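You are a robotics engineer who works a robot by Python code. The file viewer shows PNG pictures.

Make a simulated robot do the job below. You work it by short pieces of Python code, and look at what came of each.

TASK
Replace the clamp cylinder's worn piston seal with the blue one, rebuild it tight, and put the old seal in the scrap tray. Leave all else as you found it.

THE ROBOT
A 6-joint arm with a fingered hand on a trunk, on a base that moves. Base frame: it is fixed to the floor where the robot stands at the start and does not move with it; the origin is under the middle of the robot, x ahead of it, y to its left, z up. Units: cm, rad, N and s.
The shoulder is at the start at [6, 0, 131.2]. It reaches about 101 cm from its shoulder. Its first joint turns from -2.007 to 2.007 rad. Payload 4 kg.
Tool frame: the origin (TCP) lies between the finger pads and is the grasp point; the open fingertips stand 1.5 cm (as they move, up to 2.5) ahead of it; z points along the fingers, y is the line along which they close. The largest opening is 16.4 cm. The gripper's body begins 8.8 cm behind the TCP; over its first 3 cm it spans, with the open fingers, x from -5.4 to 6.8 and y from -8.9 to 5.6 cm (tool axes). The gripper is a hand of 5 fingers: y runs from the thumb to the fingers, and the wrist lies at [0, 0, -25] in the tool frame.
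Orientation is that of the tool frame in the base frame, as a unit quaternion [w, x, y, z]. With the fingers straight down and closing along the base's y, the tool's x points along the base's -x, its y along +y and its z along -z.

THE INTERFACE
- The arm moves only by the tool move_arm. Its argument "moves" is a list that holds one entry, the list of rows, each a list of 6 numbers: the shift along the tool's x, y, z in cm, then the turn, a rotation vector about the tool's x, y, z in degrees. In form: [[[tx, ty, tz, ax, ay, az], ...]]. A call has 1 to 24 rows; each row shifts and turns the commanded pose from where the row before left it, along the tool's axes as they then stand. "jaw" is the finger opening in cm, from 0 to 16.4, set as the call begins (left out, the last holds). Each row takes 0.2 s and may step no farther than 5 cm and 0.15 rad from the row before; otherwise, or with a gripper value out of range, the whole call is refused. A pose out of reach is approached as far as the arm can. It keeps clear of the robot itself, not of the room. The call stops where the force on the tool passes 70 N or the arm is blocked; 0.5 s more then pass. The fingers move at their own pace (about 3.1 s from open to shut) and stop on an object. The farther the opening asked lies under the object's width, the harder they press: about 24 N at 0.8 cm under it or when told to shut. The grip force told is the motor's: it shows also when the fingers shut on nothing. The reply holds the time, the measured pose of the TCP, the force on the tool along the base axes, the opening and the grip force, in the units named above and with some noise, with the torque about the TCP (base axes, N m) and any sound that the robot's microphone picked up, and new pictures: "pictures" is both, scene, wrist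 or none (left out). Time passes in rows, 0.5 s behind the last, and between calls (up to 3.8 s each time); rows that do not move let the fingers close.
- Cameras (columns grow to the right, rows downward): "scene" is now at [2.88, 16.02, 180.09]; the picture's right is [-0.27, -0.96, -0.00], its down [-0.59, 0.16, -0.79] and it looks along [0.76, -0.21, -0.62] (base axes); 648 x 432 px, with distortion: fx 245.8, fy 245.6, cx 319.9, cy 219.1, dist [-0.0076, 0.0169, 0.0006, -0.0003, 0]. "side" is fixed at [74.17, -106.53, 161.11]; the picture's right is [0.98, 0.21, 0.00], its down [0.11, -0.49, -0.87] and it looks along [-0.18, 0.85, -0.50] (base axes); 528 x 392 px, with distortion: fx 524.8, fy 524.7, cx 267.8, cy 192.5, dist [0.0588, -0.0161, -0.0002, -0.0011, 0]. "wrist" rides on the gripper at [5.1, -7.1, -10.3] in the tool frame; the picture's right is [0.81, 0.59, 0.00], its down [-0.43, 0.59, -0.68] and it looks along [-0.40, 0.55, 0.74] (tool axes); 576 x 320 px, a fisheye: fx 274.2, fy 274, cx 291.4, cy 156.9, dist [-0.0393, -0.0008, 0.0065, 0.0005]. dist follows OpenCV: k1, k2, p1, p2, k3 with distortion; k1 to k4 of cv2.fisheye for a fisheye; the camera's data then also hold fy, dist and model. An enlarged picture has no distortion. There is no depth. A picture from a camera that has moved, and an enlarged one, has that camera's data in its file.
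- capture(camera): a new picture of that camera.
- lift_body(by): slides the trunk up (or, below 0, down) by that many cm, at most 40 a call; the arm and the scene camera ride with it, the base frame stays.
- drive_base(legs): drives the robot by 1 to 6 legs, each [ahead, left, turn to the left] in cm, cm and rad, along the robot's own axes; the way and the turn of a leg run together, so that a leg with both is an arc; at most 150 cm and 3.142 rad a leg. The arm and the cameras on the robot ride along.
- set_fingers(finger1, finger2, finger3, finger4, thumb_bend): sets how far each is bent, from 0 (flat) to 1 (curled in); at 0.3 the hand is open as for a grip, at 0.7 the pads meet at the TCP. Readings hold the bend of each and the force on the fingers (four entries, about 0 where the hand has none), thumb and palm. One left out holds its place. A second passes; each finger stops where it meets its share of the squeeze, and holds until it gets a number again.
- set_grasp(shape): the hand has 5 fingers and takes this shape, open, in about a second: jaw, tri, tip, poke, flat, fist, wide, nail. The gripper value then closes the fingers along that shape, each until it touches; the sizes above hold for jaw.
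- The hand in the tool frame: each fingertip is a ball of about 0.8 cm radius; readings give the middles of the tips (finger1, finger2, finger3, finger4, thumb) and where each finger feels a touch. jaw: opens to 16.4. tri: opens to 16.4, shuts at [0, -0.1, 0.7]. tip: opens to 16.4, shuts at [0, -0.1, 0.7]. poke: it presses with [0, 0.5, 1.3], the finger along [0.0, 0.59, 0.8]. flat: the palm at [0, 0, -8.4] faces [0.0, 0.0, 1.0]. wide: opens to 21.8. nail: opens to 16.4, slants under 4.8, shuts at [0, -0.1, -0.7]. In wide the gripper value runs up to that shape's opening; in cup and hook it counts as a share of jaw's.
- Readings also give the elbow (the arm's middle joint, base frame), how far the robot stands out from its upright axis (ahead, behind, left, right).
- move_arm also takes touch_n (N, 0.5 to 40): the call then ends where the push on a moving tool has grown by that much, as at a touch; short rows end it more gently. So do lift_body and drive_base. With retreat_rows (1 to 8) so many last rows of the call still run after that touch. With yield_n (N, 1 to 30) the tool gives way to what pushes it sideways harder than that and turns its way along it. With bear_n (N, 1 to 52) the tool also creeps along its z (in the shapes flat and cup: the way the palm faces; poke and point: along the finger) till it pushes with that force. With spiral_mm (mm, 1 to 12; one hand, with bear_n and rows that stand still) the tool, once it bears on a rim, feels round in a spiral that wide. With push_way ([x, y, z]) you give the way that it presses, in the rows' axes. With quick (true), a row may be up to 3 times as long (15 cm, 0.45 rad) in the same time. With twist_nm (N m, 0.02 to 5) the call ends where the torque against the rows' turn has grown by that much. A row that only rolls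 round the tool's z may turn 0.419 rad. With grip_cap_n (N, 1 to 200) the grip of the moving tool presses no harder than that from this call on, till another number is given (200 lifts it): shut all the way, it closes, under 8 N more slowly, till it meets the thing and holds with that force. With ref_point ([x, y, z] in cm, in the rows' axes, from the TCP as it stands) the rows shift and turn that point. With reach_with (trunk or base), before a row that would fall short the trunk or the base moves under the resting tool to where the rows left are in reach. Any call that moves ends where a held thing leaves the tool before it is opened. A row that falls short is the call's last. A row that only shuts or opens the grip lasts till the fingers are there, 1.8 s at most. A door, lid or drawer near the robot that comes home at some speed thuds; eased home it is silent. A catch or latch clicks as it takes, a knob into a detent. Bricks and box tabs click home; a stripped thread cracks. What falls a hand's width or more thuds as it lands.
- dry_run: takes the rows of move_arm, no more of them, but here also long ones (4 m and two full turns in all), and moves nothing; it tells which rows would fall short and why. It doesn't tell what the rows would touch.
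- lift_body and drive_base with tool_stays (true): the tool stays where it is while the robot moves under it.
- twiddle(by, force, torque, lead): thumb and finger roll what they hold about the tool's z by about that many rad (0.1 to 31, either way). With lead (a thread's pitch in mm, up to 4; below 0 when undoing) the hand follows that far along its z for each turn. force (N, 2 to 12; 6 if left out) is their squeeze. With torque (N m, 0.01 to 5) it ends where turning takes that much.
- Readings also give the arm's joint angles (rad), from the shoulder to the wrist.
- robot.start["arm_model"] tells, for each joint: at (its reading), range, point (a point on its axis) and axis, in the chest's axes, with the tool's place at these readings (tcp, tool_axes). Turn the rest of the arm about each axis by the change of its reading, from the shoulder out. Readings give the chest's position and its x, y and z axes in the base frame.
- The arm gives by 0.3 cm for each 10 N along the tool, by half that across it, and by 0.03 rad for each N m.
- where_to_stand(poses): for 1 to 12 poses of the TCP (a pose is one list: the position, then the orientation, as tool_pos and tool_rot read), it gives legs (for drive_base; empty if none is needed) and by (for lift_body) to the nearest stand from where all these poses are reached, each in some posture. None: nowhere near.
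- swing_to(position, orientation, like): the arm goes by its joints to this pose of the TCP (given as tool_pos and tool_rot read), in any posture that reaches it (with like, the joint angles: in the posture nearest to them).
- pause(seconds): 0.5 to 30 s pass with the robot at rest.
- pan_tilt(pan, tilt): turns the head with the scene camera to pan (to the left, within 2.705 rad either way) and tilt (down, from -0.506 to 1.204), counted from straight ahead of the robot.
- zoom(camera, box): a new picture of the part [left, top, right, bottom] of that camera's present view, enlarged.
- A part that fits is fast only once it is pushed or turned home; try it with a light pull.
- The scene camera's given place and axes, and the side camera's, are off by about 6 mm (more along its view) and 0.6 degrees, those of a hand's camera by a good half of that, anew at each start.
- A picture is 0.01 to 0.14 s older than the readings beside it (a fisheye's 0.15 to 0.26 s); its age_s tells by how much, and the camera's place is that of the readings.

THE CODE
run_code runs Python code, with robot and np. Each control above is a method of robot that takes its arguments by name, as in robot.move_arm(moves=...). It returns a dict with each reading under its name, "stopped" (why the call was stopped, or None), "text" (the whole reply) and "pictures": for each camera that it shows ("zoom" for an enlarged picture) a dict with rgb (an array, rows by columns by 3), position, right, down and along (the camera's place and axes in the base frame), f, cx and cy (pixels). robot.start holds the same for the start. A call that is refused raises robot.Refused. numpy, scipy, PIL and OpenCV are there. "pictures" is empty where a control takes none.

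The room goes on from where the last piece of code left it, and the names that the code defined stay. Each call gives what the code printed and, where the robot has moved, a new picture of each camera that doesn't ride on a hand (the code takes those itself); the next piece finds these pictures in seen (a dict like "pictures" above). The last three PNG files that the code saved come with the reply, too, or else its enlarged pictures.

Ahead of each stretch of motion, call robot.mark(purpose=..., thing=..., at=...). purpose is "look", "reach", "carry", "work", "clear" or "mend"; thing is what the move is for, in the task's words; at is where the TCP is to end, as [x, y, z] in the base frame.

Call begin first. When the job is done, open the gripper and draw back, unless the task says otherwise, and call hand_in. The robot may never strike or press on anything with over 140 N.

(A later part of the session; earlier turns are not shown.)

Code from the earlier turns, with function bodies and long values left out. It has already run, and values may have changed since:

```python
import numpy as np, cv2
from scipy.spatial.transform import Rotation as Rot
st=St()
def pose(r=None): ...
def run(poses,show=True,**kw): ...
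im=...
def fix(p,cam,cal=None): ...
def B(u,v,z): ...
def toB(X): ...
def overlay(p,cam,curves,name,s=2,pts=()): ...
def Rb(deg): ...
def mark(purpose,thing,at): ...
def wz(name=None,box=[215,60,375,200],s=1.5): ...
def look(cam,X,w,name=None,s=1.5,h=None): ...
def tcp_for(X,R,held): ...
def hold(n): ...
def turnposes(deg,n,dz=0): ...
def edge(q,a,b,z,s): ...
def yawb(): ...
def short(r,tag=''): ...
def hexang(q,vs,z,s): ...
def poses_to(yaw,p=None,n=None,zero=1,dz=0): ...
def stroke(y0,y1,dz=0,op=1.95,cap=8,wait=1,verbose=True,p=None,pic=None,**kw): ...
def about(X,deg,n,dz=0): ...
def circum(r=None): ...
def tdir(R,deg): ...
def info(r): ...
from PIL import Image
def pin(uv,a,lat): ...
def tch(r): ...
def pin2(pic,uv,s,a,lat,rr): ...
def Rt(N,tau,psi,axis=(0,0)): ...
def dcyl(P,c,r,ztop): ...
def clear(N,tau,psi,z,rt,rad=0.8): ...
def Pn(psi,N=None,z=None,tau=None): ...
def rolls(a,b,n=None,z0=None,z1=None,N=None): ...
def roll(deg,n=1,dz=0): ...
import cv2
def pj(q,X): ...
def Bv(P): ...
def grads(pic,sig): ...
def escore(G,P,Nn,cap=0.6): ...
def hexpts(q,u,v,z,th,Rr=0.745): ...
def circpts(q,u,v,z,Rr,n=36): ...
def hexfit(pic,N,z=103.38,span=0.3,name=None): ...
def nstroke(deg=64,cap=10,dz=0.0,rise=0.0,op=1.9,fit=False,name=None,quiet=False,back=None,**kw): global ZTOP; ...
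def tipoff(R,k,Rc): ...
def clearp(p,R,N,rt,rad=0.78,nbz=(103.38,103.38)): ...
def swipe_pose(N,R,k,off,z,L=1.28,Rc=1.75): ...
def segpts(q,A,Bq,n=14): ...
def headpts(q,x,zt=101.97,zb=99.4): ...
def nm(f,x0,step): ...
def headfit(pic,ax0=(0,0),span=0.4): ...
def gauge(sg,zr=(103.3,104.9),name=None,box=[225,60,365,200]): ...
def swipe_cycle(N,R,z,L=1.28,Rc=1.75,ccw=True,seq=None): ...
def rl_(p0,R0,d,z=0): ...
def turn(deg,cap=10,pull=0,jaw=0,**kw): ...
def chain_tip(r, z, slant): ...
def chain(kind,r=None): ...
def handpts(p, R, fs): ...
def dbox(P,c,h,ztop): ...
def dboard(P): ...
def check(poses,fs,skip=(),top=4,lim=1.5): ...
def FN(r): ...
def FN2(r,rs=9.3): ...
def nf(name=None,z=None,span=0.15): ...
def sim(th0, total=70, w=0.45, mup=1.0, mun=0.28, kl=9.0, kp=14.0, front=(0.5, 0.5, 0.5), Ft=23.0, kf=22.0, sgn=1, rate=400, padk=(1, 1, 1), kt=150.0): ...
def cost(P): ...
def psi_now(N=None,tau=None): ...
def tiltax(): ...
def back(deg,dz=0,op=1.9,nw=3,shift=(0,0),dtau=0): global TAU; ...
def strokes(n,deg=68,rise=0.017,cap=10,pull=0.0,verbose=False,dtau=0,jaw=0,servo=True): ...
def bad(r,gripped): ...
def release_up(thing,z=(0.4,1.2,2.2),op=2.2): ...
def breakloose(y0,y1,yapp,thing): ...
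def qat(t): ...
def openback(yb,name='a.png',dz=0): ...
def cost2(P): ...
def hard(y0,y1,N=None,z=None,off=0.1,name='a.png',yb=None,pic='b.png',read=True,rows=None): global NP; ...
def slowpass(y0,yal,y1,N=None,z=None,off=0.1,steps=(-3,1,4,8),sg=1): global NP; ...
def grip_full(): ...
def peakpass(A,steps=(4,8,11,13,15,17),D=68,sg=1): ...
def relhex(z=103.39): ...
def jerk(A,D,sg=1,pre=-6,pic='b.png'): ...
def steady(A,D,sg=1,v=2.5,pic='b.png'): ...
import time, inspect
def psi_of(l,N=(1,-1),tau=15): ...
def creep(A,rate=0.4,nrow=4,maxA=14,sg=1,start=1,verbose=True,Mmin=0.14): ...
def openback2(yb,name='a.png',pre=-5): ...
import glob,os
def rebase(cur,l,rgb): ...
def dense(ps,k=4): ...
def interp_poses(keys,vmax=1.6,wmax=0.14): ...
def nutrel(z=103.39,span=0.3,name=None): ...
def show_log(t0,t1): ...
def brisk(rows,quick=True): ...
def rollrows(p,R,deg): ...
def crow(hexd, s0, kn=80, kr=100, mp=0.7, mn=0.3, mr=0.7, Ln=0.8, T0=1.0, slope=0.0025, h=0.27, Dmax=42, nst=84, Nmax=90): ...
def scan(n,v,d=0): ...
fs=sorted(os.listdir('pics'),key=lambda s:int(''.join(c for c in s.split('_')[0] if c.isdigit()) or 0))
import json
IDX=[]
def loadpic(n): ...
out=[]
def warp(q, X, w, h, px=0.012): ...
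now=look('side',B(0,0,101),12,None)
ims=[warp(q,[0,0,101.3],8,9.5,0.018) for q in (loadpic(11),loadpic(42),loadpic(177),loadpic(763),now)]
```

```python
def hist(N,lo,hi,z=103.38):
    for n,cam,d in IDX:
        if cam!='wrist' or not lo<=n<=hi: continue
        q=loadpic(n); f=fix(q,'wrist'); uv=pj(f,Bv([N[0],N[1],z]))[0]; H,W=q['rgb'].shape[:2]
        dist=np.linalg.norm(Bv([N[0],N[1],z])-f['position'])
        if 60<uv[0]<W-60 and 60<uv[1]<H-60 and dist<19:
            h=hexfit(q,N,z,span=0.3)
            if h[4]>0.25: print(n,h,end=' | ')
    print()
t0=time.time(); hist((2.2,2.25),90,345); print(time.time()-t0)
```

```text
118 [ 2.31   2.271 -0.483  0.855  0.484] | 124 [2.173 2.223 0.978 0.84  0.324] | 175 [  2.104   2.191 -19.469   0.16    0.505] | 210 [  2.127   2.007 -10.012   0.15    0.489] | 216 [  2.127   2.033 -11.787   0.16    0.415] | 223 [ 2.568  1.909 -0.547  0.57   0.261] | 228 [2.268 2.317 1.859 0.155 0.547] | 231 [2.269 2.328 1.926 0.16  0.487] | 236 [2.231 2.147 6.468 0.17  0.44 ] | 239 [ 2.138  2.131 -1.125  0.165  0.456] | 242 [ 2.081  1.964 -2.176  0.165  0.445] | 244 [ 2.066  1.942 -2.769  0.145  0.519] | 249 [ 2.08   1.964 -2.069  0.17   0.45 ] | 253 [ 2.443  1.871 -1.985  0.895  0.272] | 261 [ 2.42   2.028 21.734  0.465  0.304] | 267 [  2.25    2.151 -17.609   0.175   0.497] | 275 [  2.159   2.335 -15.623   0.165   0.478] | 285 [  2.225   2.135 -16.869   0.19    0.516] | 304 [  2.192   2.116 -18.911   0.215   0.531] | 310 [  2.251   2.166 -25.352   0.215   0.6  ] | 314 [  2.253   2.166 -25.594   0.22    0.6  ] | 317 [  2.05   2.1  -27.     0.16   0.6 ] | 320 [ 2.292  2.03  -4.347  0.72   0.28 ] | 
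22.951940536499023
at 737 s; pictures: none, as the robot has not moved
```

```python
ns=[118,175,210,216,228,236,239,244,249,267,275,285,304,310,314,317,320]
ns+= [n for n,cam,d in IDX if cam=='wrist' and 320<n<365][:7]
tiles=[]
for n in ns:
    q=loadpic(n); f=fix(q,'wrist'); uv=pj(f,Bv([2.2,2.2,103.0]))[0]; sc=q['f']/np.linalg.norm(Bv([2.2,2.2,103])-f['position'])
    k=240/(5*sc); M=np.array([[k,0,120-k*uv[0]],[0,k,120-k*uv[1]]]); t=cv2.warpAffine(q['rgb'],M,(240,240),flags=cv2.INTER_AREA)
    cv2.putText(t,str(n),(4,18),cv2.FONT_HERSHEY_SIMPLEX,0.6,(255,255,0),2); tiles.append(t)
while len(tiles)%6: tiles.append(np.zeros_like(tiles[0]))
Image.fromarray(np.vstack([np.hstack(tiles[i:i+6]) for i in range(0,len(tiles),6)])).save('a.png')
show_log(78,143)
```

```text
86.6 tip psi    13 t  1 B[-2.0, 2.1, 105.6] F(-0.5, 1.1, 0.6) Mz 0.03 g18.1 w0.0 ff[0, 0, 0] S
  88.4 tip psi   -20 t  0 B[-2.0, 2.3, 105.4] F( 0.3, 0.4, 0.5) Mz-0.01 g 0.0 w2.6 ff[0, 0, 0] 
  90.3 tip psi   -53 t  0 B[-2.0, 2.4, 103.7] F(-1.5, 1.0, 1.5) Mz 0.05 g 0.1 w2.6 ff[0, 2, 0] 
  92.0 tip psi   -53 t  0 B[-2.0, 2.5, 103.7] F(-3.5, 2.9, 3.5) Mz 0.00 g19.3 w0.5 ff[5, 8, 11] 
  93.1 tip psi   -48 t  0 B[-2.0, 2.5, 103.6] F( 0.0, 2.5, 1.8) Mz-0.02 g20.7 w0.0 ff[0, 0, 0] S
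 104.1 tip psi   -48 t  0 B[-2.5, 5.0, 103.5] F( 0.5,-0.3, 0.2) Mz 0.01 g24.0 w0.0 ff[0, 0, 0] 
 108.3 fing psi   -48 t  0 B[-2.5, 5.0, 103.5] F( 0.5,-0.2, 0.2) Mz-0.02 g 0.1 w6.7 ff[0, 0, 0] 
 112.0 fing psi   -18 t  0 B[0.9, 0.1, 104.8] F(-0.3,-0.4,-0.3) Mz 0.02 g 0.1 w2.9 ff[0, 0, 0] 
 113.2 fing psi   -18 t  0 B[1.1, 0.2, 103.7] F( 0.2, 0.3, 0.7) Mz-0.01 g 0.1 w2.8 ff[0, 0, 0] 
 114.6 fing psi   -18 t  0 B[1.1, 0.2, 103.7] F(-0.1,-0.8, 1.8) Mz 0.03 g 1.2 w1.6 ff[1, 0, 2] 
 116.5 fing psi   -18 t  0 B[1.0, 0.2, 104.6] F( 0.8,-0.5, 0.2) Mz 0.01 g 0.0 w1.6 ff[0, 0, 0] S
 118.0 fing psi   -18 t  0 B[1.1, 0.1, 104.4] F(-0.9,-0.0, 0.2) Mz 0.00 g 0.0 w2.4 ff[0, 0, 0] 
 119.3 fing psi   -18 t  0 B[1.1, -0.0, 103.6] F(-2.3,-0.2,12.9) Mz-0.01 g 0.5 w2.4 ff[1, 0, 0] 
 120.6 fing psi   -18 t  0 B[1.2, -0.2, 104.1] F(-2.9,-4.3,38.8) Mz 0.10 g 4.2 w1.1 ff[4, 0, 2] 
 122.2 fing psi   -18 t  1 B[1.2, -0.1, 104.1] F(-2.8,-3.6,21.2) Mz 0.00 g20.1 w1.0 ff[8, 0, 24] 
 123.5 fing psi   -18 t  0 B[1.2, 0.1, 103.5] F( 0.6, 1.2,12.0) Mz 0.07 g 1.1 w3.4 ff[2, 0, 0] 
 125.0 fing psi    -5 t  0 B[1.1, -0.0, 107.8] F( 0.2,-0.2, 0.2) Mz-0.01 g 0.1 w3.4 ff[0, 0, 0] 
 127.2 tip psi     6 t  0 B[2.2, 2.2, 105.2] F( 0.8,-0.3,-0.5) Mz 0.02 g 4.3 w2.5 ff[0, 0, 0] 
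 128.3 tip psi     5 t  0 B[2.3, 2.2, 103.8] F( 0.1, 1.1,-0.2) Mz-0.03 g 0.0 w2.1 ff[0, 0, 0] 
 130.1 tip psi     5 t  0 B[2.2, 2.2, 103.8] F( 0.1,-0.7,-0.1) Mz-0.01 g 7.7 w0.6 ff[3, 5, 6] 
 131.2 tip psi    22 t  0 B[2.4, 2.1, 103.7] F( 1.5,-0.8,-0.4) Mz-0.01 g 7.2 w0.6 ff[4, 3, 6] 
 132.1 tip psi    39 t  0 B[2.4, 2.2, 103.7] F( 1.9, 2.2,-0.2) Mz-0.05 g 9.7 w0.6 ff[6, 6, 8] 
 132.9 tip psi    56 t  0 B[2.1, 2.4, 103.7] F( 3.0, 2.1, 0.4) Mz-0.13 g10.0 w0.6 ff[9, 6, 10] 
 135.0 tip psi     2 t  0 B[2.3, 2.1, 103.8] F( 0.1, 0.1, 0.4) Mz-0.04 g 0.1 w2.0 ff[0, 0, 0] 
 136.7 tip psi    49 t  0 B[2.2, 2.4, 103.7] F( 2.5, 2.3, 0.1) Mz-0.06 g 7.3 w0.6 ff[6, 4, 7] 
 138.8 tip psi     2 t  0 B[2.2, 2.2, 103.8] F( 0.7, 0.1,-0.1) Mz-0.03 g 0.1 w1.9 ff[0, 0, 0] 
 140.3 tip psi    49 t  0 B[2.2, 2.2, 103.7] F( 0.3, 1.7,-0.7) Mz-0.06 g 5.9 w0.3 ff[5, 4, 7] 
 142.5 tip psi     2 t  0 B[2.3, 2.1, 103.7] F( 0.7, 0.3, 0.1) Mz 0.02 g 0.1 w2.0 ff[0, 0, 0]
at 737 s; pictures: a.png
```

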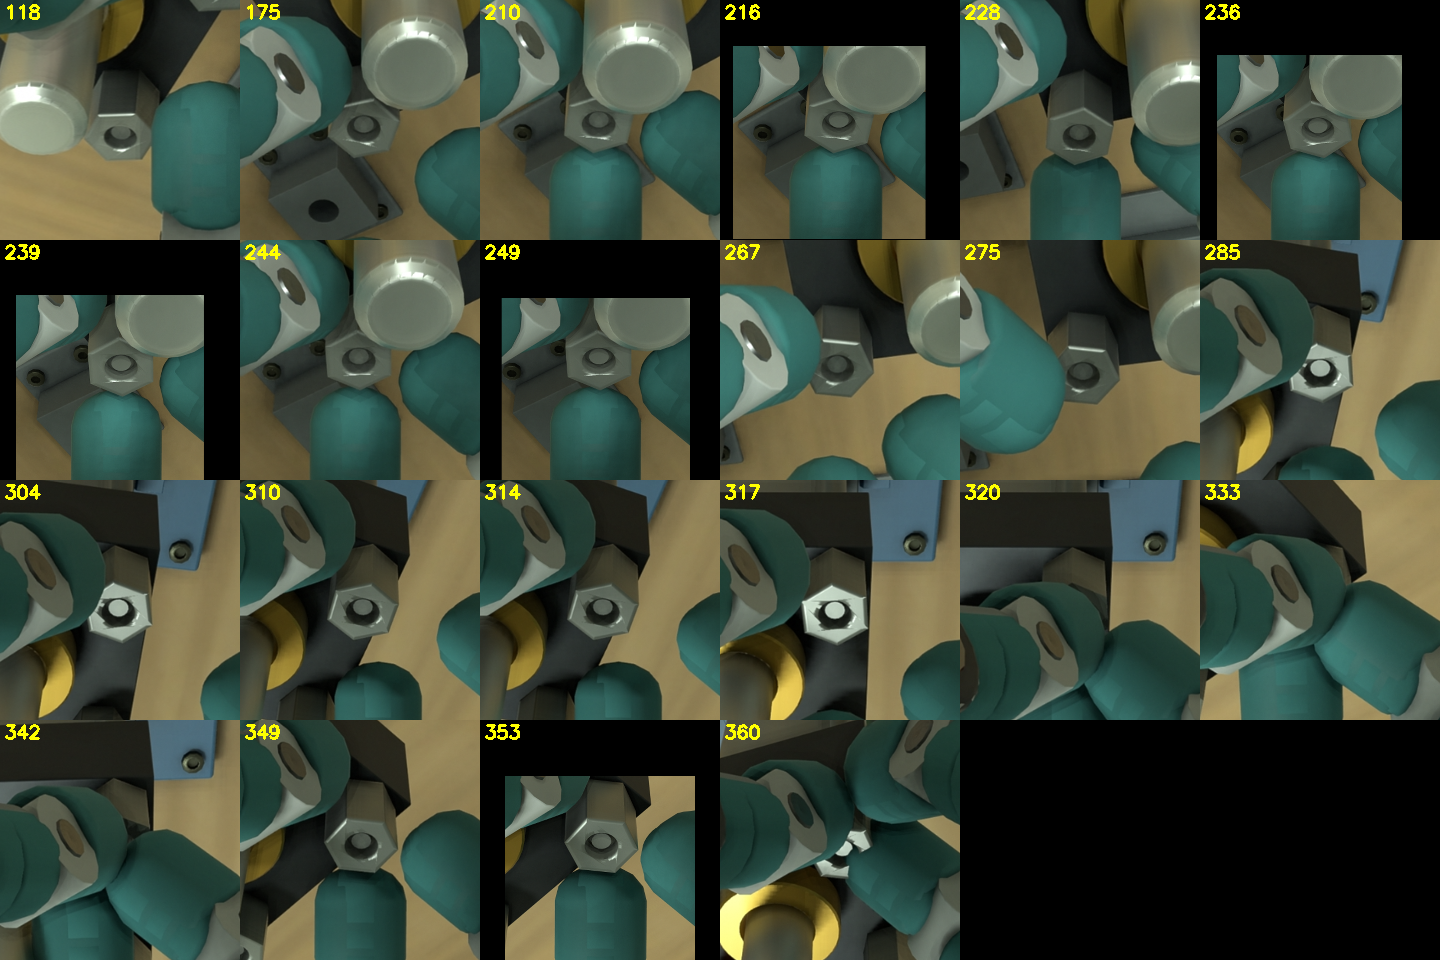

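```python
hist((2.2,2.25),345,400)
hist((-2.1,-2.1),540,600)
hist((2.16,-2.08),655,790)
```

```text
349 [  2.101   2.283 -25.022   0.2     0.578] | 353 [  2.124   2.307 -23.702   0.19    0.519] | 360 [ 1.923  2.409 26.383  0.05   0.313] | 366 [ 1.922  2.409 26.271  0.05   0.317] | 371 [  1.886   2.157 -17.329   0.085   0.305] | 381 [  1.982   2.266 -24.294   0.215   0.525] | 387 [  2.026   2.138 -20.613   0.205   0.423] | 393 [  2.041   2.17  -29.516   0.18    0.38 ] | 398 [  2.116   2.066 -19.329   0.155   0.399] | 
558 [-2.065 -2.056  5.014  0.15   0.407] | 561 [-2.034 -2.015  2.171  0.155  0.468] | 566 [-2.122 -1.758  2.753  0.715  0.38 ] | 569 [-2.201 -2.066  4.413  0.155  0.471] | 572 [-2.13  -1.739  7.638  0.145  0.488] | 574 [-1.872 -2.072  2.659  0.15   0.468] | 578 [-2.102 -2.046  5.216  0.175  0.432] | 580 [-2.067 -2.123 10.041  0.145  0.434] | 583 [-2.248 -2.127 14.824  0.15   0.406] | 585 [-1.965 -2.038 15.717  0.165  0.471] | 591 [-1.995 -2.231  3.669  0.155  0.449] | 594 [-2.079 -2.185 23.593  0.19   0.306] | 
664 [ 2.171 -2.145  6.576  0.16   0.478] | 668 [ 2.287 -2.183  9.88   0.14   0.475] | 670 [ 1.959 -2.138  8.655  0.155  0.529] | 672 [ 2.057 -1.993  6.156  0.175  0.563] | 674 [ 2.042 -1.996  5.085  0.165  0.6  ] | 677 [ 2.132 -2.148  9.98   0.165  0.423] | 680 [ 2.2   -1.929 10.032  0.18   0.56 ] | 684 [ 2.235 -2.091 13.05   0.155  0.397] | 686 [ 2.158 -2.129  9.755  0.175  0.566] | 690 [ 2.164 -2.086 11.254  0.165  0.444] | 692 [ 2.256 -2.07  11.395  0.175  0.581] | 699 [ 2.119 -2.069 14.158  0.15   0.415] | 704 [ 2.101 -2.192 12.609  0.16   0.354] | 707 [ 1.926 -2.026 10.503  0.18   0.576] | 715 [ 2.279 -2.102 12.046  0.155  0.454] | 719 [ 2.036 -1.894 13.65   0.15   0.493] | 721 [ 2.237 -2.086 11.461  0.185  0.568] | 734 [ 2.14  -2.167 12.982  0.145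  0.443] | 737 [ 2.236 -2.042 12.45   0.17   0.564] | 738 [ 2.236 -2.047 12.478  0.18   0.6  ] | 739 [ 2.236 -2.043 12.378  0.17   0.562] | 744 [ 2.201 -2.008 13.448  0.165  0.486] | 746 [ 2.162 -1.979 12.939  0.175  0.584] | 747 [ 2.162 -1.984 13.095  0.18   0.6  ] | 748 [ 2.161 -1.979 13.077  0.17   0.583] | 753 [ 2.314 -2.125 15.743  0.17   0.381] | 759 [ 2.256 -1.979 14.678  0.175  0.594] | 760 [ 2.259 -1.974 16.842  0.17   0.6  ] | 761 [ 2.256 -1.978 14.681  0.175  0.592] | 767 [ 2.06  -1.892 17.071  0.16   0.466] | 769 [ 2.134 -2.059 15.009  0.17   0.58 ] | 770 [ 2.139 -2.059 14.138  0.185  0.6  ] | 771 [ 2.133 -2.059 14.987  0.17   0.581] | 776 [ 2.13  -2.07  14.586  0.185  0.6  ] | 787 [ 2.179 -2.066 18.85   0.165  0.573] | 789 [ 2.183 -2.066 18.601  0.175  0.6  ] | 790 [ 2.18  -2.064 19.004  0.165  0.563] |
at 737 s; pictures: none, as the robot has not moved
```

```python
def tile(n,N,w=2.0,px=360,z=103.38,fit=True):
    q=loadpic(n); f=fix(q,'wrist'); h=hexfit(q,N,z,span=0.3) if fit else [N[0],N[1],0,0,0]
    uv=pj(f,Bv([h[0],h[1],z]))[0]; sc=q['f']/np.linalg.norm(Bv([h[0],h[1],z])-f['position'])
    k=px/(w*sc); M=np.array([[k,0,px/2-k*uv[0]],[0,k,px/2-k*uv[1]]]); t=cv2.warpAffine(q['rgb'],M,(px,px),flags=cv2.INTER_CUBIC)
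    if fit:
        for Vv,col in ((hexpts(f,h[0],h[1],z,h[2])[2],(255,0,0)),(circpts(f,h[0],h[1],z-0.157,0.2)[2],(0,255,0)),(circpts(f,h[0],h[1],z,0.335)[2],(255,0,0))):
            cv2.polylines(t,[np.round(Vv*k+M[:,2]).astype(np.int32)],False,col,1)
    cv2.putText(t,f'{n} {h[2]:.0f} {h[3]:.3f}',(4,18),cv2.FONT_HERSHEY_SIMPLEX,0.6,(255,255,0),2); return t
def mont(ts,c,name):
    ts=list(ts)
    while len(ts)%c: ts.append(np.zeros_like(ts[0]))
    Image.fromarray(np.vstack([np.hstack(ts[i:i+c]) for i in range(0,len(ts),c)])).save(name)
mont([tile(n,(2.2,2.2)) for n in (118,175,210,228,231,244,267,275,285,304,310,353)],4,'a.png')
ns=[n for n,cam,d in IDX if 249<=n<=268 or 300<=n<=312]
ts=[]
for n in ns:
    q=loadpic(n); t=cv2.resize(q['rgb'],(320,320),interpolation=cv2.INTER_AREA); cv2.putText(t,str(n),(4,18),cv2.FONT_HERSHEY_SIMPLEX,0.6,(255,255,0),2); ts.append(t)
mont(ts,5,'b.png')
```

```text
at 737 s; pictures: a.png, b.png
```

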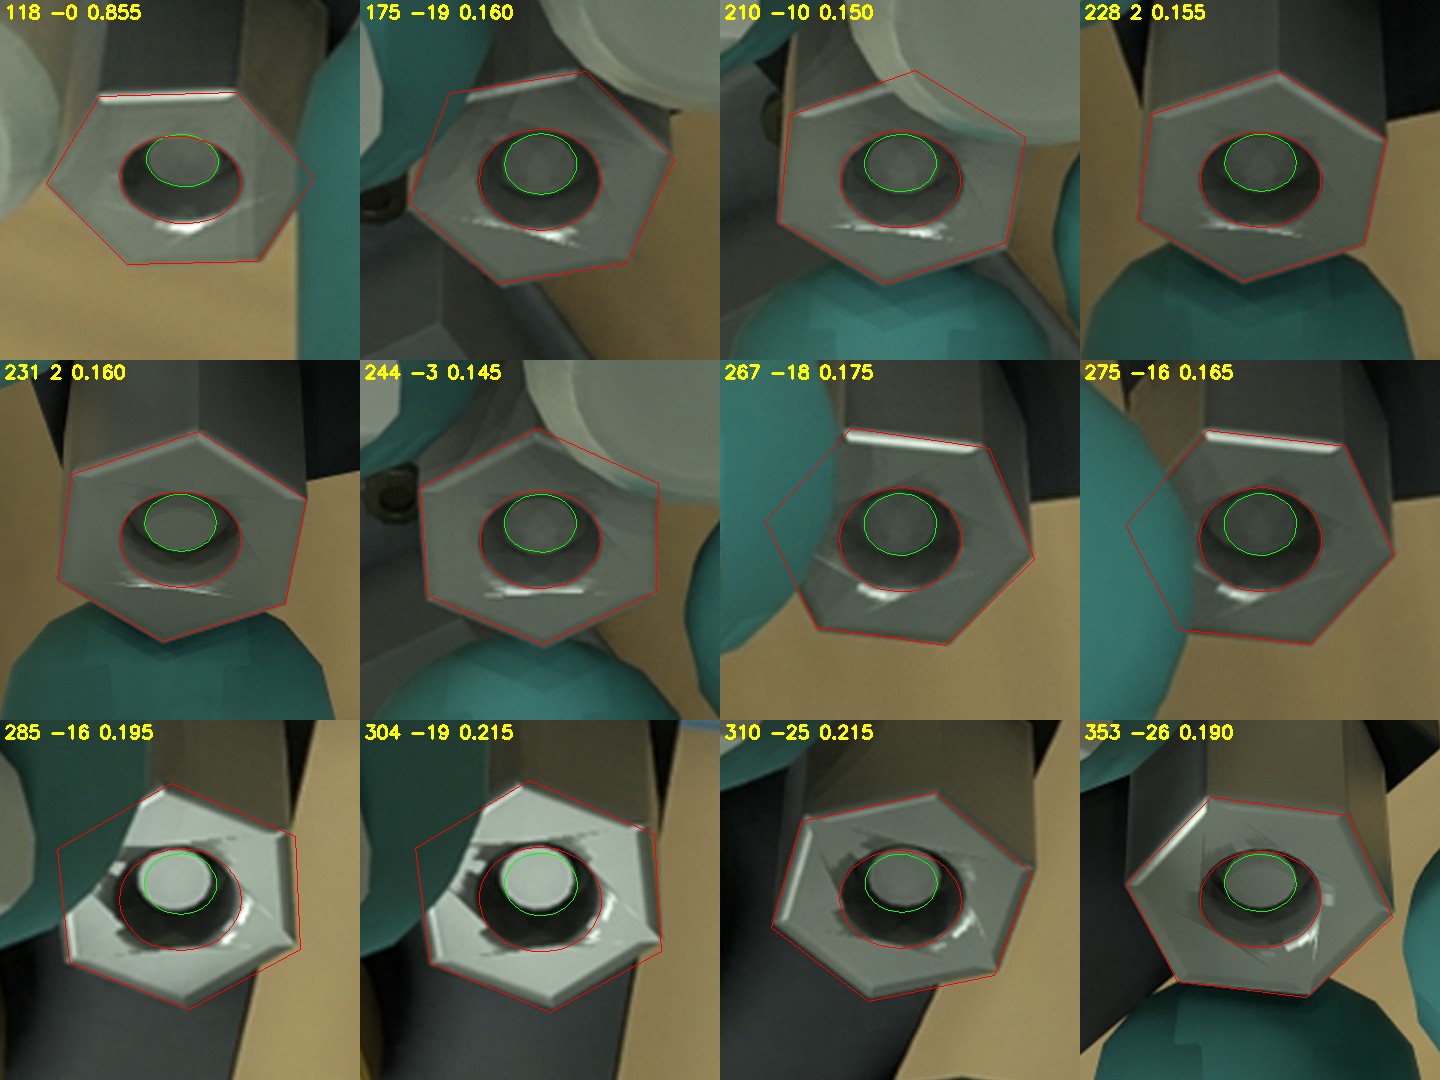

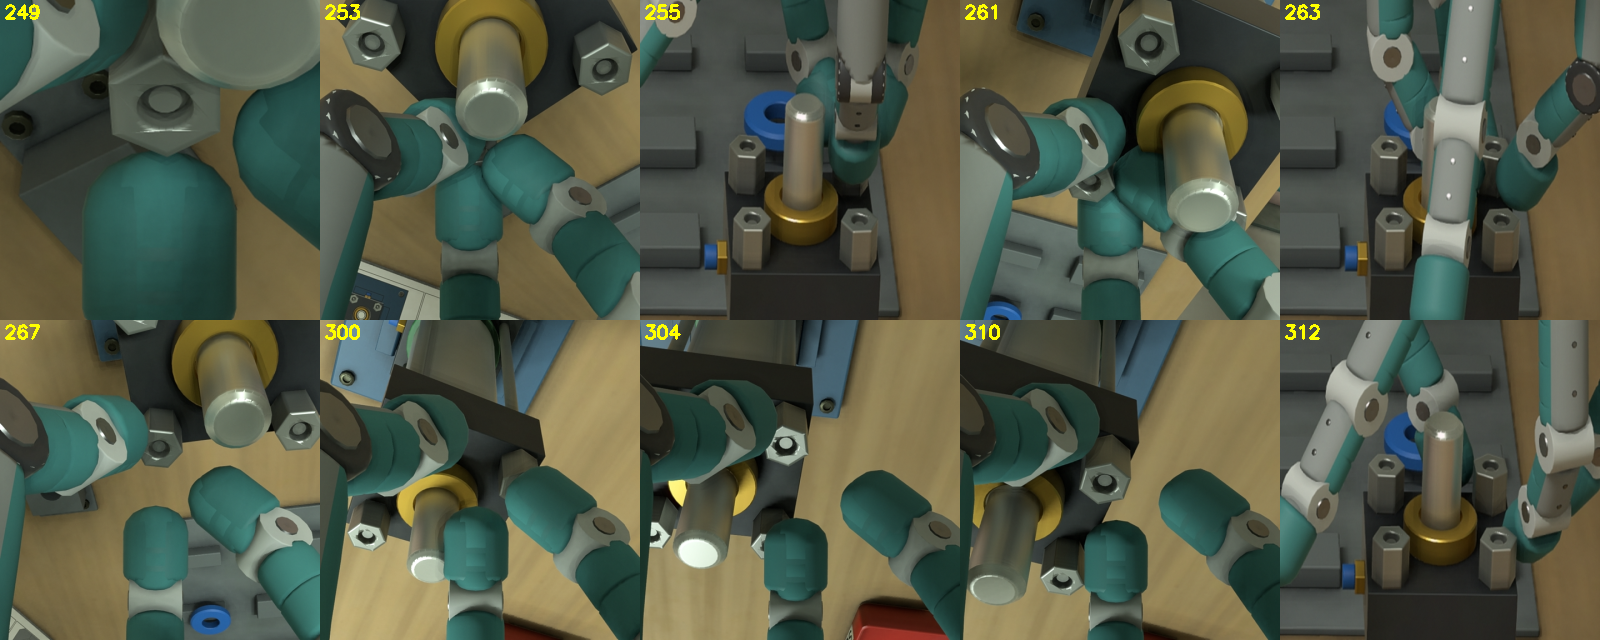

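```python
def WP(q,px=0.01): return warp(q,[0,-2.5,102.2],7.4,4.4,px).astype(np.float32)
ref=WP(loadpic(269)); Image.fromarray(np.vstack([np.hstack([WP(loadpic(a)),WP(loadpic(b))]) for a,b in ((269,263),(255,547),(162,170))]).astype(np.uint8)).save('a.png')
```

```text
at 737 s; pictures: a.png
```

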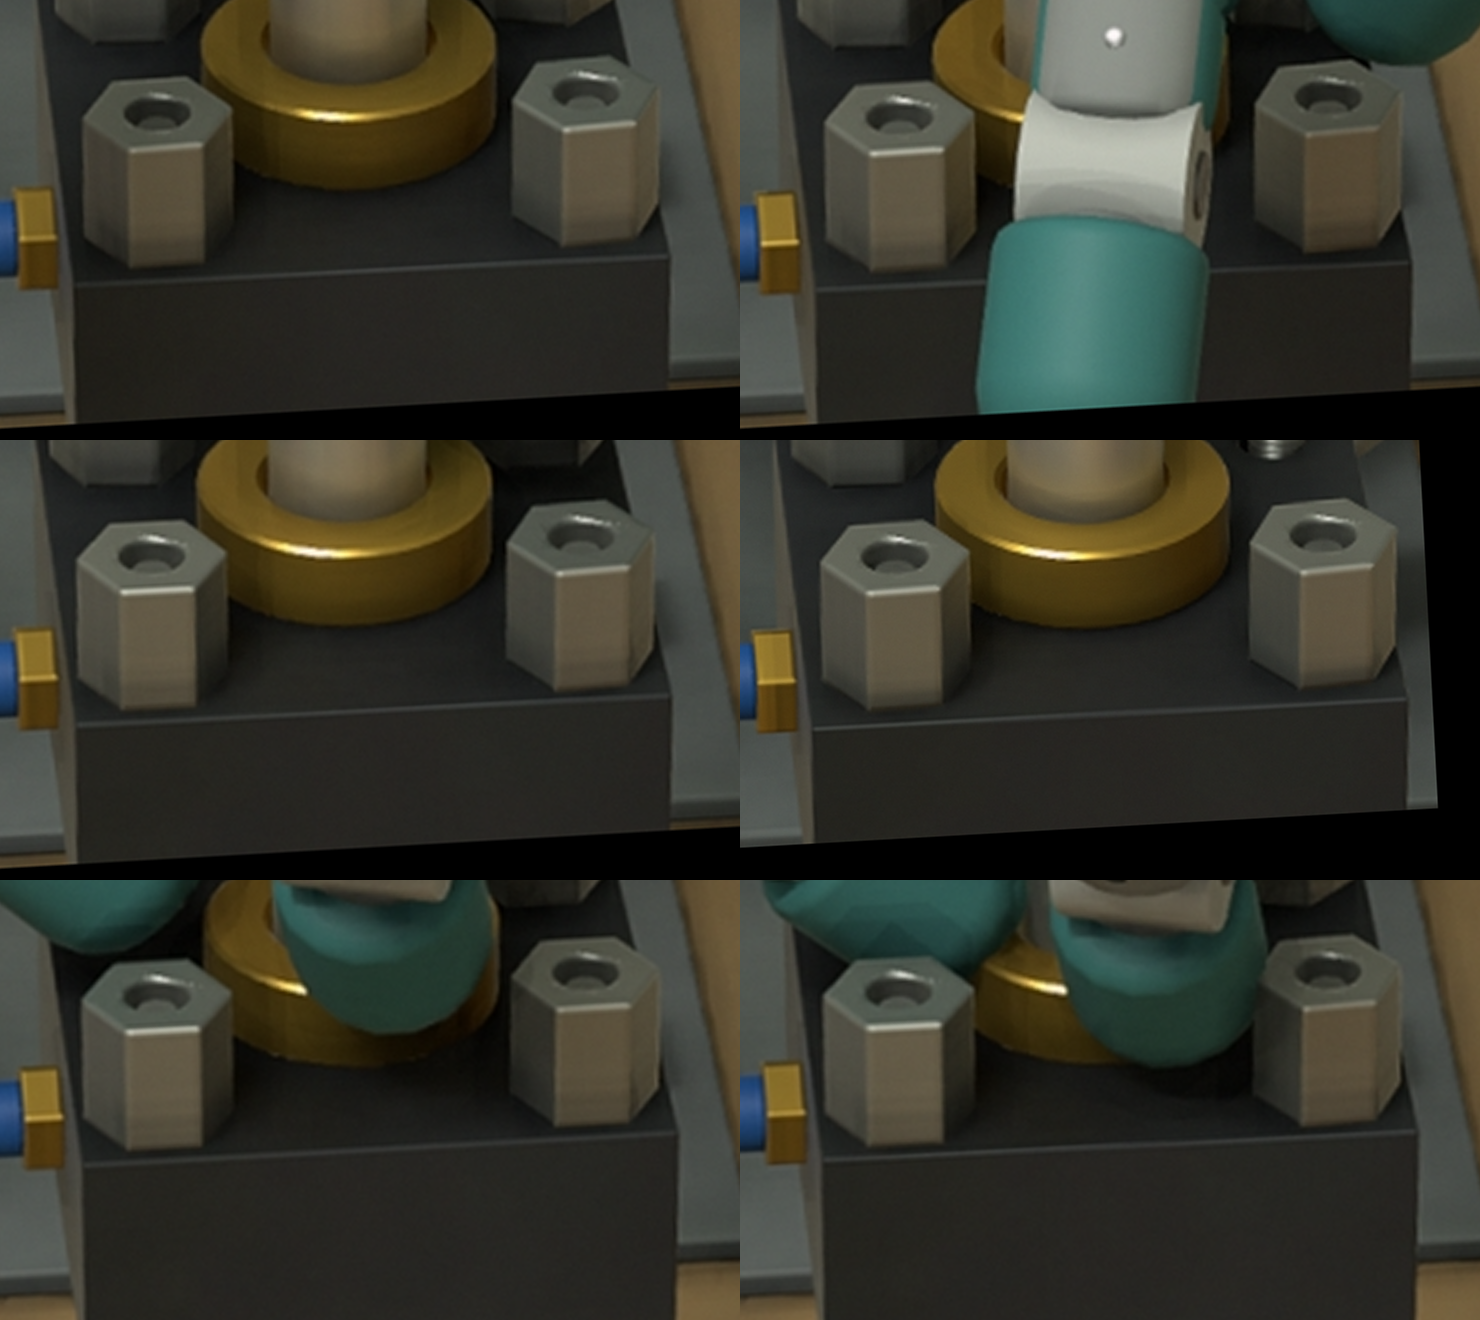

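```python
mark('work','hex nut',st.cp)
r=run(hold(1),jaw=0,grip_cap_n=45,show=False); short(r)
r=run(hold(2),show=False); short(r); tch(r)
if r['grasp_force']<26:
    r=run(hold(1),jaw=2.0,grip_cap_n=200,show=False); short(r)
```

```text
t=738.5 B=[  2.26  -1.91 102.55] F=[-0.8, -1.1, 1.3] Mz=-0.02 w=1.13 g=24.1 ff=[10.4, 14.6, 20.4] 
 t=739.3 B=[  2.27  -1.9  102.57] F=[-0.4, -1.0, -0.2] Mz=-0.03 w=1.12 g=23.8 ff=[10.0, 14.8, 20.3] 
      |2: F10.0 r1.24 l0.04 z-0.79 (in0.47 lat0.09 dn-0.06) |3: F14.8 r1.40 l-0.01 z-0.81 (in0.60 lat0.18 dn0.69) |5: F20.3 r1.29 l0.12 z-0.82 (in0.46 lat-0.23 dn-0.01)
 t=740.8 B=[  2.28  -1.89 102.6 ] F=[0.0, -0.5, 0.0] Mz=0.01 w=1.96 g=0.0 ff=[0.1, 0.0, 0.0]
at 741 s; pictures: scene, side
```

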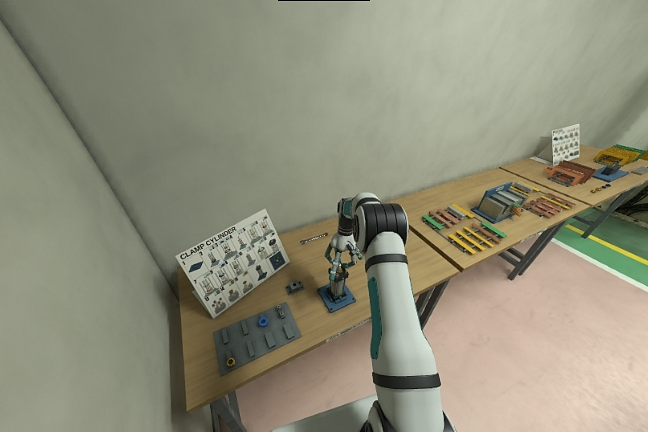

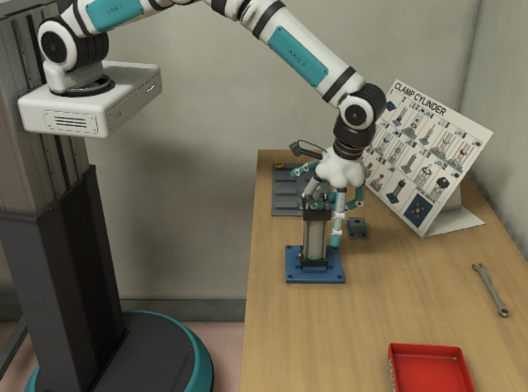

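```python
for kw in (dict(),dict(kr=60,kn=50),dict(kr=150,kn=100),dict(mp=0.35,mr=0.5),dict(mn=0.5,Ln=0.2)):
  for s0 in (1.35,1.5,1.65):
    R_,_=crow2(33.8,s0,nst=52,Dmax=52,h=0.38,**kw); j=np.argmax(R_[:,4]*(R_[:,3]<62))
    R2,_=crow2(33.8,s0,nst=52,Dmax=52,h=0.38,T0=0.23,Nmax=62,**kw)
    print(kw,s0,'peak th %.0f s %.2f y %.2f N %.0f M %.2f Mw %.2f'%tuple(R_[j][:6]),'| gain %.0f at th %.0f'%(R2[-1,6],R2[np.argmax(R2[:,6]),0]))
R_,_=crow2(33.8,1.5,nst=52,Dmax=52,h=0.38,T0=0.23,Nmax=70); print(R_[::4].round(2))
```

```text
{} 1.35 peak th -7 s 1.75 y -1.17 N 43 M 0.25 Mw -0.61 | gain 9 at th -9
{} 1.5 peak th -13 s 1.94 y -0.98 N 62 M 0.37 Mw -0.98 | gain 25 at th -13
{} 1.65 peak th 3 s 2.04 y -1.12 N 48 M 0.16 Mw -1.13 | gain 0 at th 25
{'kr': 60, 'kn': 50} 1.35 peak th -8 s 1.77 y -1.13 N 28 M 0.16 Mw -0.38 | gain 0 at th 25
{'kr': 60, 'kn': 50} 1.5 peak th -16 s 1.98 y -0.92 N 41 M 0.28 Mw -0.62 | gain 28 at th -20
{'kr': 60, 'kn': 50} 1.65 peak th -21 s 2.11 y -0.77 N 50 M 0.38 Mw -0.88 | gain 29 at th -21
{'kr': 150, 'kn': 100} 1.35 peak th -6 s 1.74 y -1.20 N 59 M 0.35 Mw -0.85 | gain 22 at th -9
{'kr': 150, 'kn': 100} 1.5 peak th -2 s 1.82 y -1.19 N 62 M 0.19 Mw -0.93 | gain 0 at th -3
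{'kr': 150, 'kn': 100} 1.65 peak th 5 s 2.00 y -1.21 N 59 M 0.10 Mw -1.30 | gain 0 at th 25
{'mp': 0.35, 'mr': 0.5} 1.35 peak th -6 s 1.72 y -1.20 N 40 M 0.23 Mw -0.54 | gain 5 at th -8
{'mp': 0.35, 'mr': 0.5} 1.5 peak th -11 s 1.88 y -1.05 N 55 M 0.32 Mw -0.84 | gain 12 at th -11
{'mp': 0.35, 'mr': 0.5} 1.65 peak th -13 s 1.94 y -0.99 N 61 M 0.37 Mw -0.97 | gain 0 at th 25
{'mn': 0.5, 'Ln': 0.2} 1.35 peak th -9 s 1.80 y -1.11 N 49 M 0.32 Mw -0.79 | gain 15 at th -10
{'mn': 0.5, 'Ln': 0.2} 1.5 peak th -12 s 1.95 y -0.98 N 62 M 0.35 Mw -1.04 | gain 27 at th -13
{'mn': 0.5, 'Ln': 0.2} 1.65 peak th 2 s 2.06 y -1.09 N 51 M 0.19 Mw -1.23 | gain 0 at th 25
[[ 25.     1.51  -1.58   2.12   0.01  -0.02   0.  ]
 [ 21.     1.57  -1.55   5.06   0.01  -0.06   0.  ]
 [ 17.     1.63  -1.5   10.38   0.02  -0.17   0.  ]
 [ 13.     1.68  -1.41  18.58   0.    -0.29   0.  ]
 [  9.     1.72  -1.34  25.87   0.01  -0.39   0.  ]
 [  5.     1.77  -1.27  32.93   0.04  -0.5    0.  ]
 [  1.     1.81  -1.2   39.63   0.08  -0.6    0.  ]
 [ -3.     1.84  -1.14  45.91   0.13  -0.7    0.  ]
 [ -7.     1.88  -1.08  51.69   0.21  -0.78   0.  ]
 [-11.     1.84  -1.25  34.8    0.2   -0.41  18.57]
 [-15.     1.86  -1.53   7.25   0.06  -0.09  24.95]
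 [-19.     1.83  -1.59   0.53   0.    -0.01  24.95]
 [-23.     1.83  -1.6    0.     0.    -0.    24.95]]
at 741 s; pictures: none, as the robot has not moved
```

```python
def rot2(a): a=np.radians(a); return np.array([[np.cos(a),-np.sin(a)],[np.sin(a),np.cos(a)]])
PITCH=10; NF=np.array([0,-1.28,0.0])
def Pc(tht,Q,z,C0,pitch=None):
    R=Rb((tht+90+300)%360-300)@Rot.from_euler('x',PITCH if pitch is None else pitch,degrees=True).as_matrix()
    nf_=np.array(C0)-rot2(tht)@np.array(Q); return (B(nf_[0],nf_[1],z)-R@NF,R)
def rodfit(pic,c=(0.05,0.0),z=106.07,span=0.45):
    q=fix(pic,pic['cam']); best=[]; G=grads(pic,2.5)
    def sc(G,u,v,cap):
        P,Nn,_=circpts(q,u,v,z,0.55,36); P2,N2,_=circpts(q,u,v,z-0.22,0.8,36); return escore(G,np.vstack([P,P2]),np.vstack([Nn,N2]),cap)
    for du in np.arange(-span,span+.01,0.06):
        for dv in np.arange(-span,span+.01,0.06): best.append((sc(G,c[0]+du,c[1]+dv,0.35),c[0]+du,c[1]+dv))
    G=grads(pic,1.3); b_=max(best); o=nm(lambda x:-sc(G,x[0],x[1],0.6),b_[1:],0.03); return o.x,-o.fun
C0=np.array([0.06,0.06]); OFF=181.2
keys=[Pc(205,(-0.2,-2.55),103.5,C0,8),Pc(208,(0.4,-1.95),103.85,C0),Pc(211.2,(1.36,-1.66),103.8,C0)]
ps_=interp_poses(keys,vmax=0.9)
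c=check(dense(ps_),FN(1.8),skip=('stud+1-1',),top=6)
print([np.round(toB(p),2) for p,R in ps_])
c=check([Pc(t,Q,103.1,C0) for t,Q in ((211,(1.36,-1.63)),(195,(1.6,-1.4)),(180,(1.75,-1.2)),(163,(1.9,-1.0)))],FN(1.8),skip=('rod','nut+1-1','stud+1-1'),top=6)
```

```text
clear: [('rod', 0.02, 'f5', 23), ('nut+1-1', 0.12, 'f5', 0), ('head', 0.72, 'f3', 0), ('bush', 0.74, 'f5', 0), ('stud+1+1', 0.79, 'f2', 15), ('stud-1-1', 0.91, 'f5', 0)]
[array([  2.14,  -1.91, 102.98]), array([  2.11,  -1.8 , 103.32]), array([  2.27,  -1.34, 103.47]), array([  2.44,  -0.88, 103.63]), array([  2.8 ,  -0.44, 103.6 ]), array([  3.16,  -0.  , 103.58])]
  clear: [('bush', 0.2, 'f5', 3), ('stud+1+1', 0.72, 'f2', 0), ('head', 0.89, 'f2', 0), ('stud-1-1', 1.27, 'f5', 2)]
at 741 s; pictures: none, as the robot has not moved
```

```python
mark('reach','hex nut',ps_[-1][0])
r=run(ps_,show=False); short(r); tch(r); print(r['fingertips'])
pw=wz('a.png',s=1.5); x,sc=headfit(pw); print('head',x.round(2),sc); rc,sc=rodfit(pw); print('rod',rc.round(2),sc)
print(hexfit(pw,(2.2,-2.06),103.39,span=0.3))
p,R=pose(); f=np.array(r['fingertips']); tip=p+R@f[4]; print('thumb tip',toB(tip).round(2),'nail front',toB(p+R@NF).round(2),'cmd',toB(st.cp+st.cR@NF).round(2))
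overlay(pw,'wrist',[np.array([B(rc[0]+0.8*np.cos(a),rc[1]+0.8*np.sin(a),105.85) for a in np.linspace(0,6.28,80)])],'a.png',s=1.5,pts=[tip,p+R@NF])
look('side',B(1,-1,103),8,'b.png');
```

```text
t=742.5 B=[  3.37   0.02 103.62] F=[-0.7, -0.6, -0.7] Mz=-0.01 w=1.96 g=0.2 ff=[0.0, 0.1, 0.1] 
[[11.2, -3.54, -1.15], [1.02, 1.36, -0.82], [-0.99, 1.48, -0.66], [-11.31, -3.73, -1.16], [0.01, -1.74, -0.84]]
head [-0.08  0.12  0.11] 0.0774998799326172
rod [-0.11  0.04] 0.37648617755454095
[ 2.2   -2.03  13.111  0.895  0.224]
thumb tip [  2.02  -0.8  104.75] nail front [  2.29  -0.64 103.84] cmd [  2.08  -0.66 103.8 ]
at 743 s; pictures: scene, side, a.png, b.png
```

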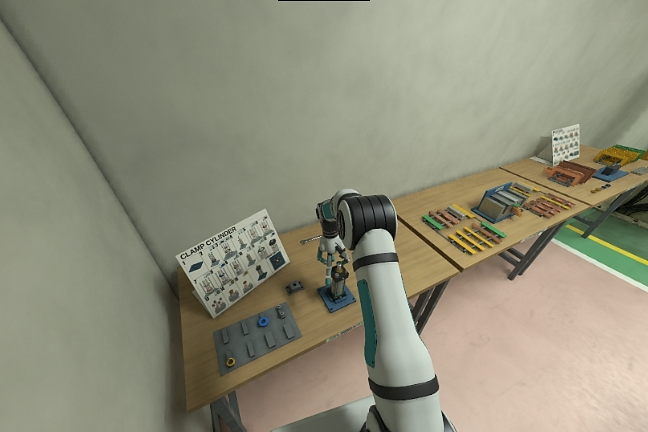

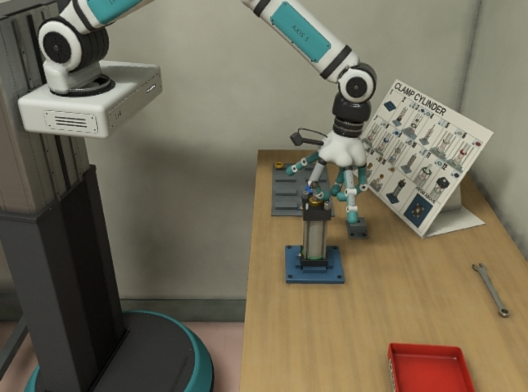

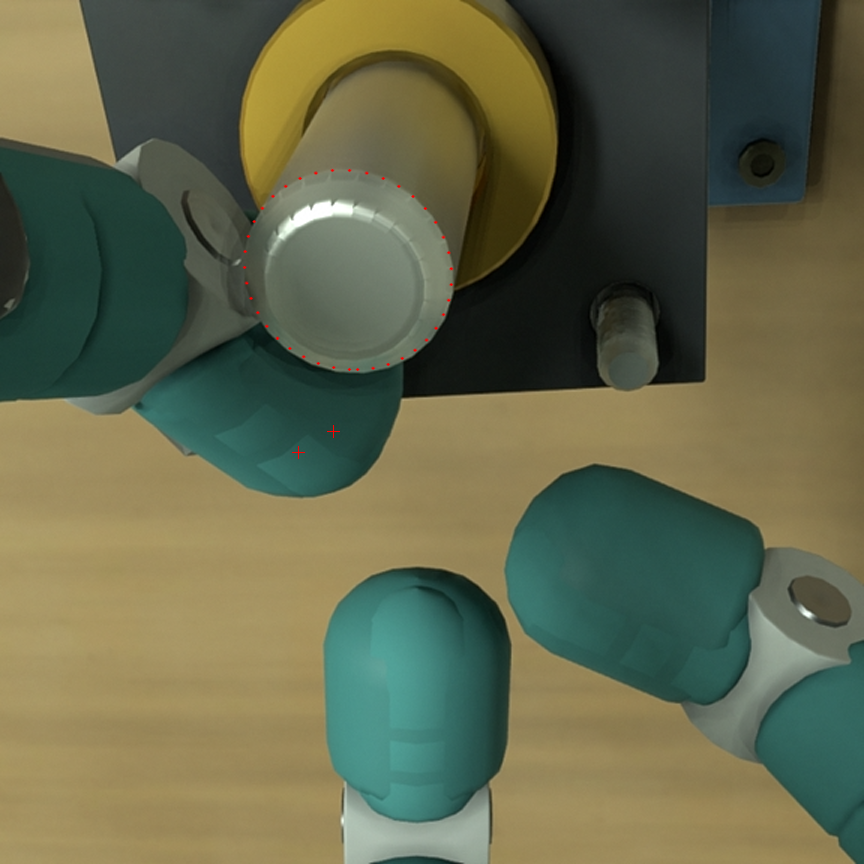

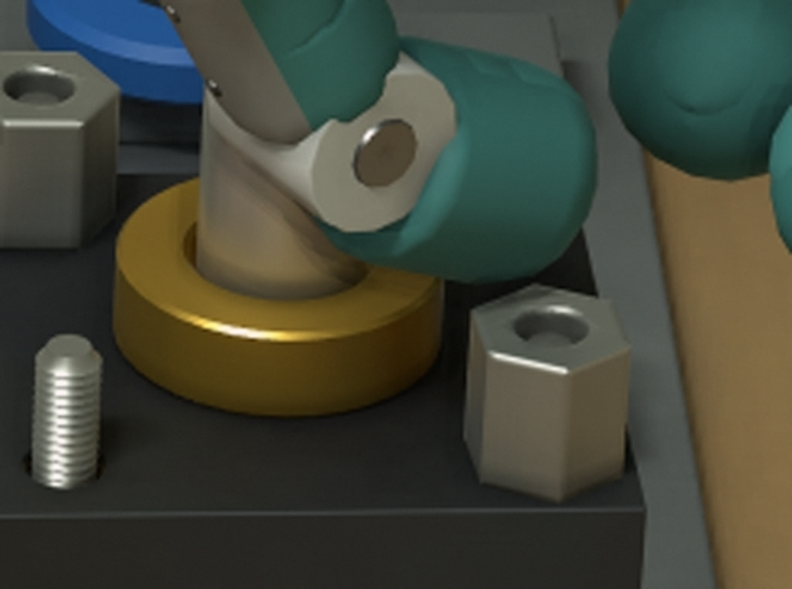

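```python
def toolof(pic):
    # tool pose that belongs to a wrist picture
    ref=robot.start['pictures']['wrist']; p,R=pose(); return np.array(pic['position'])-R@np.array([5.1,-7.1,-10.3]),R
def measQ(tht,name=None):
    pw=wz(None,s=1); rc,sc=rodfit(pw); p,R=toolof(pw); f=np.array(st.r['fingertips'])
    nf_=toB(p+R@NF); Q=rot2(-tht)@(rc-nf_[:2]); print('   rod',rc.round(2),round(sc,2),'nail',nf_.round(2),'Q',Q.round(2),'thumb',f[4]); return Q,rc,nf_
Q,rc,nf_=measQ(211.2)
ps=look('side',B(1,-1,103),8,None); print('side: rod',rodfit(ps)[0].round(2),'nut',hexfit(ps,(2.2,-2.06),103.39,span=0.3),'head',headfit(ps)[0].round(2))
```

```text
rod [-0.11  0.03] 0.37 nail [  2.06  -0.46 103.77] Q [ 1.6  -1.55] thumb [ 0.01 -1.74 -0.84]
side: rod [ 0.18 -0.48] nut [  2.166  -2.198 -22.446   0.475   0.449] head [ 0.05 -0.07  0.09]
at 743 s; pictures: 924_zoom.png, 926_zoom.png
```

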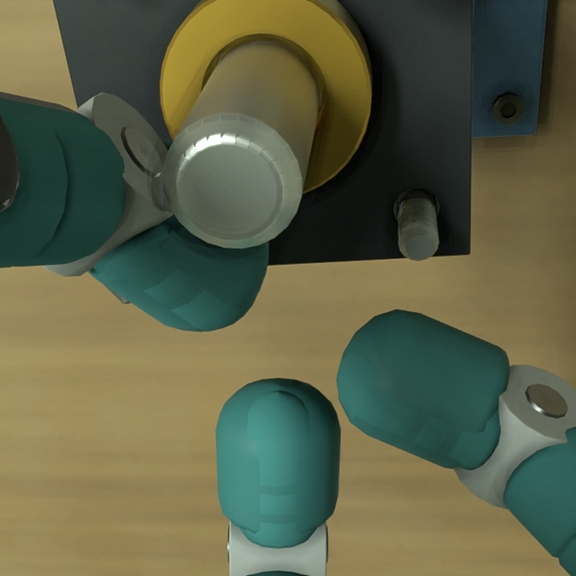

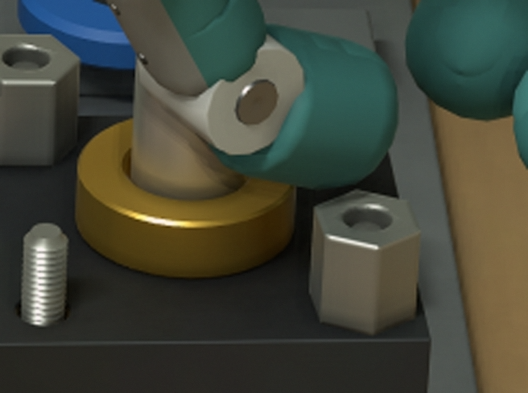

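```python
a36=np.radians(36); s_=0.677; c_=np.sqrt(1-s_**2)
RCT=np.array([[np.cos(a36),np.sin(a36),0],[-np.sin(a36)*c_,np.cos(a36)*c_,-s_],[-np.sin(a36)*s_,np.cos(a36)*s_,c_]]).T
def toolof(pic):
    Rc=np.array([pic['right'],pic['down'],pic['along']],float).T; R=Rc@RCT.T; return np.array(pic['position'])-R@np.array([5.1,-7.05,-10.3]),R
pw=wz(None,s=1); p,R=toolof(pw); print(toB(p).round(2), np.degrees(Rot.from_matrix(R@pose()[1].T).as_rotvec()).round(2), np.degrees(Rot.from_matrix(R@st.cR.T).as_rotvec()).round(2))
Q,rc,nf_=measQ(211.2)
# thumb tip silhouette check
q=fix(pw,'wrist'); tip=p+R@np.array([0,-1.77,-0.76]); al=tip-q['position']; al/=np.linalg.norm(al); e1=np.cross(al,[0,0,1]); e1/=np.linalg.norm(e1); e2=np.cross(al,e1)
cur=[np.array([p+R@np.array(t)+0.82*(np.cos(a)*e1+np.sin(a)*e2) for a in np.linspace(0,6.28,80)]) for t in ([0,-1.77,-0.76],[1.04,1.43,-0.76],[-1.04,1.43,-0.76])]
overlay(pw,'wrist',cur,'a.png',s=1.5)
```

```text
[  3.11   0.15 103.57] [-0.11 -0.07  0.07] [0.26 0.27 0.06]
   rod [-0.11  0.04] 0.37 nail [  2.03  -0.5  103.79] Q [ 1.55 -1.57] thumb [ 0.01 -1.74 -0.84]
at 743 s; pictures: a.png
```

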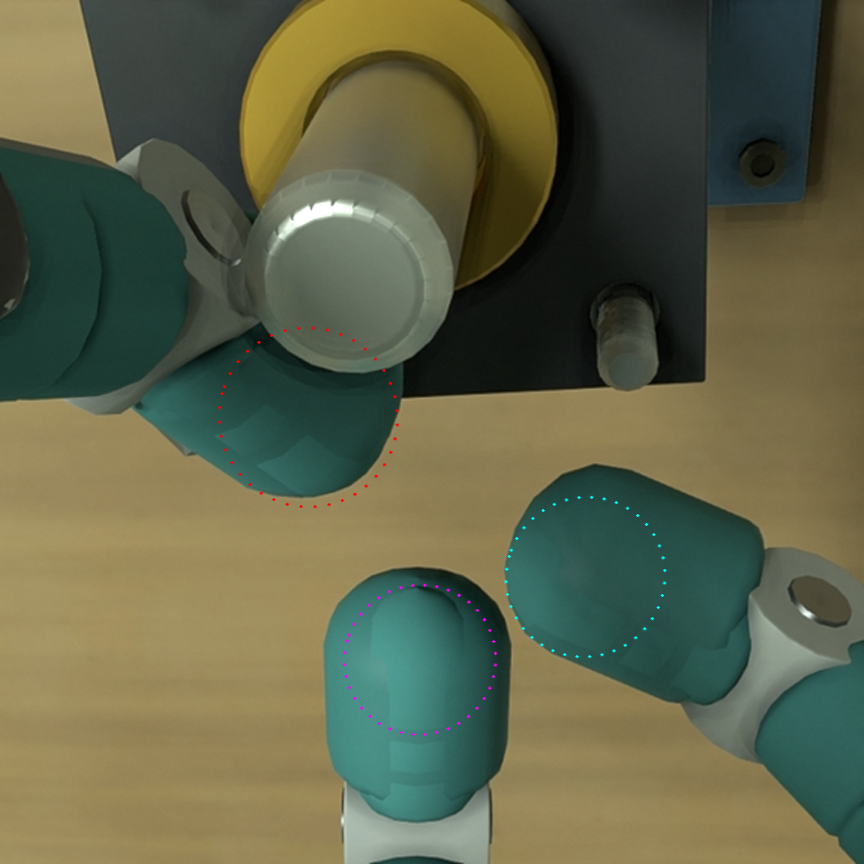

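```python
C0=np.array([-0.12,-0.06])
mark('work','hex nut',Pc(211.2,(1.37,-1.65),103.05,C0)[0])
r=run([Pc(211.2,(1.40,-1.65),103.6,C0)]+[Pc(211.2,(1.37,-1.65),z,C0) for z in (103.4,103.25,103.1,103.0)],show=False,touch_n=3); short(r); tch(r); print(r.get('touch'))
print('nail',toB(pose()[0]+pose()[1]@NF).round(2))
Q,rc,nf_=measQ(211.2)
wz('a.png',s=1); look('side',B(1,-1,103),8,'b.png');
```

```text
t=744.0 B=[  3.07  -0.04 102.77] F=[-0.3, -0.1, -0.9] Mz=0.02 w=1.96 g=0.0 ff=[0.1, 0.0, 0.3] 
      |5: F0.3 r1.74 l0.01 z-0.84 (in-0.16 lat-0.51 dn0.28)
[None, None, None, None, [-0.5, -1.9, -0.56]]
nail [  1.99  -0.69 102.99]
   rod [0.03 0.14] 0.4 nail [  1.99  -0.52 102.97] Q [ 1.33 -1.59] thumb [ 0.01 -1.74 -0.84]
at 744 s; pictures: scene, side, a.png, b.png
```

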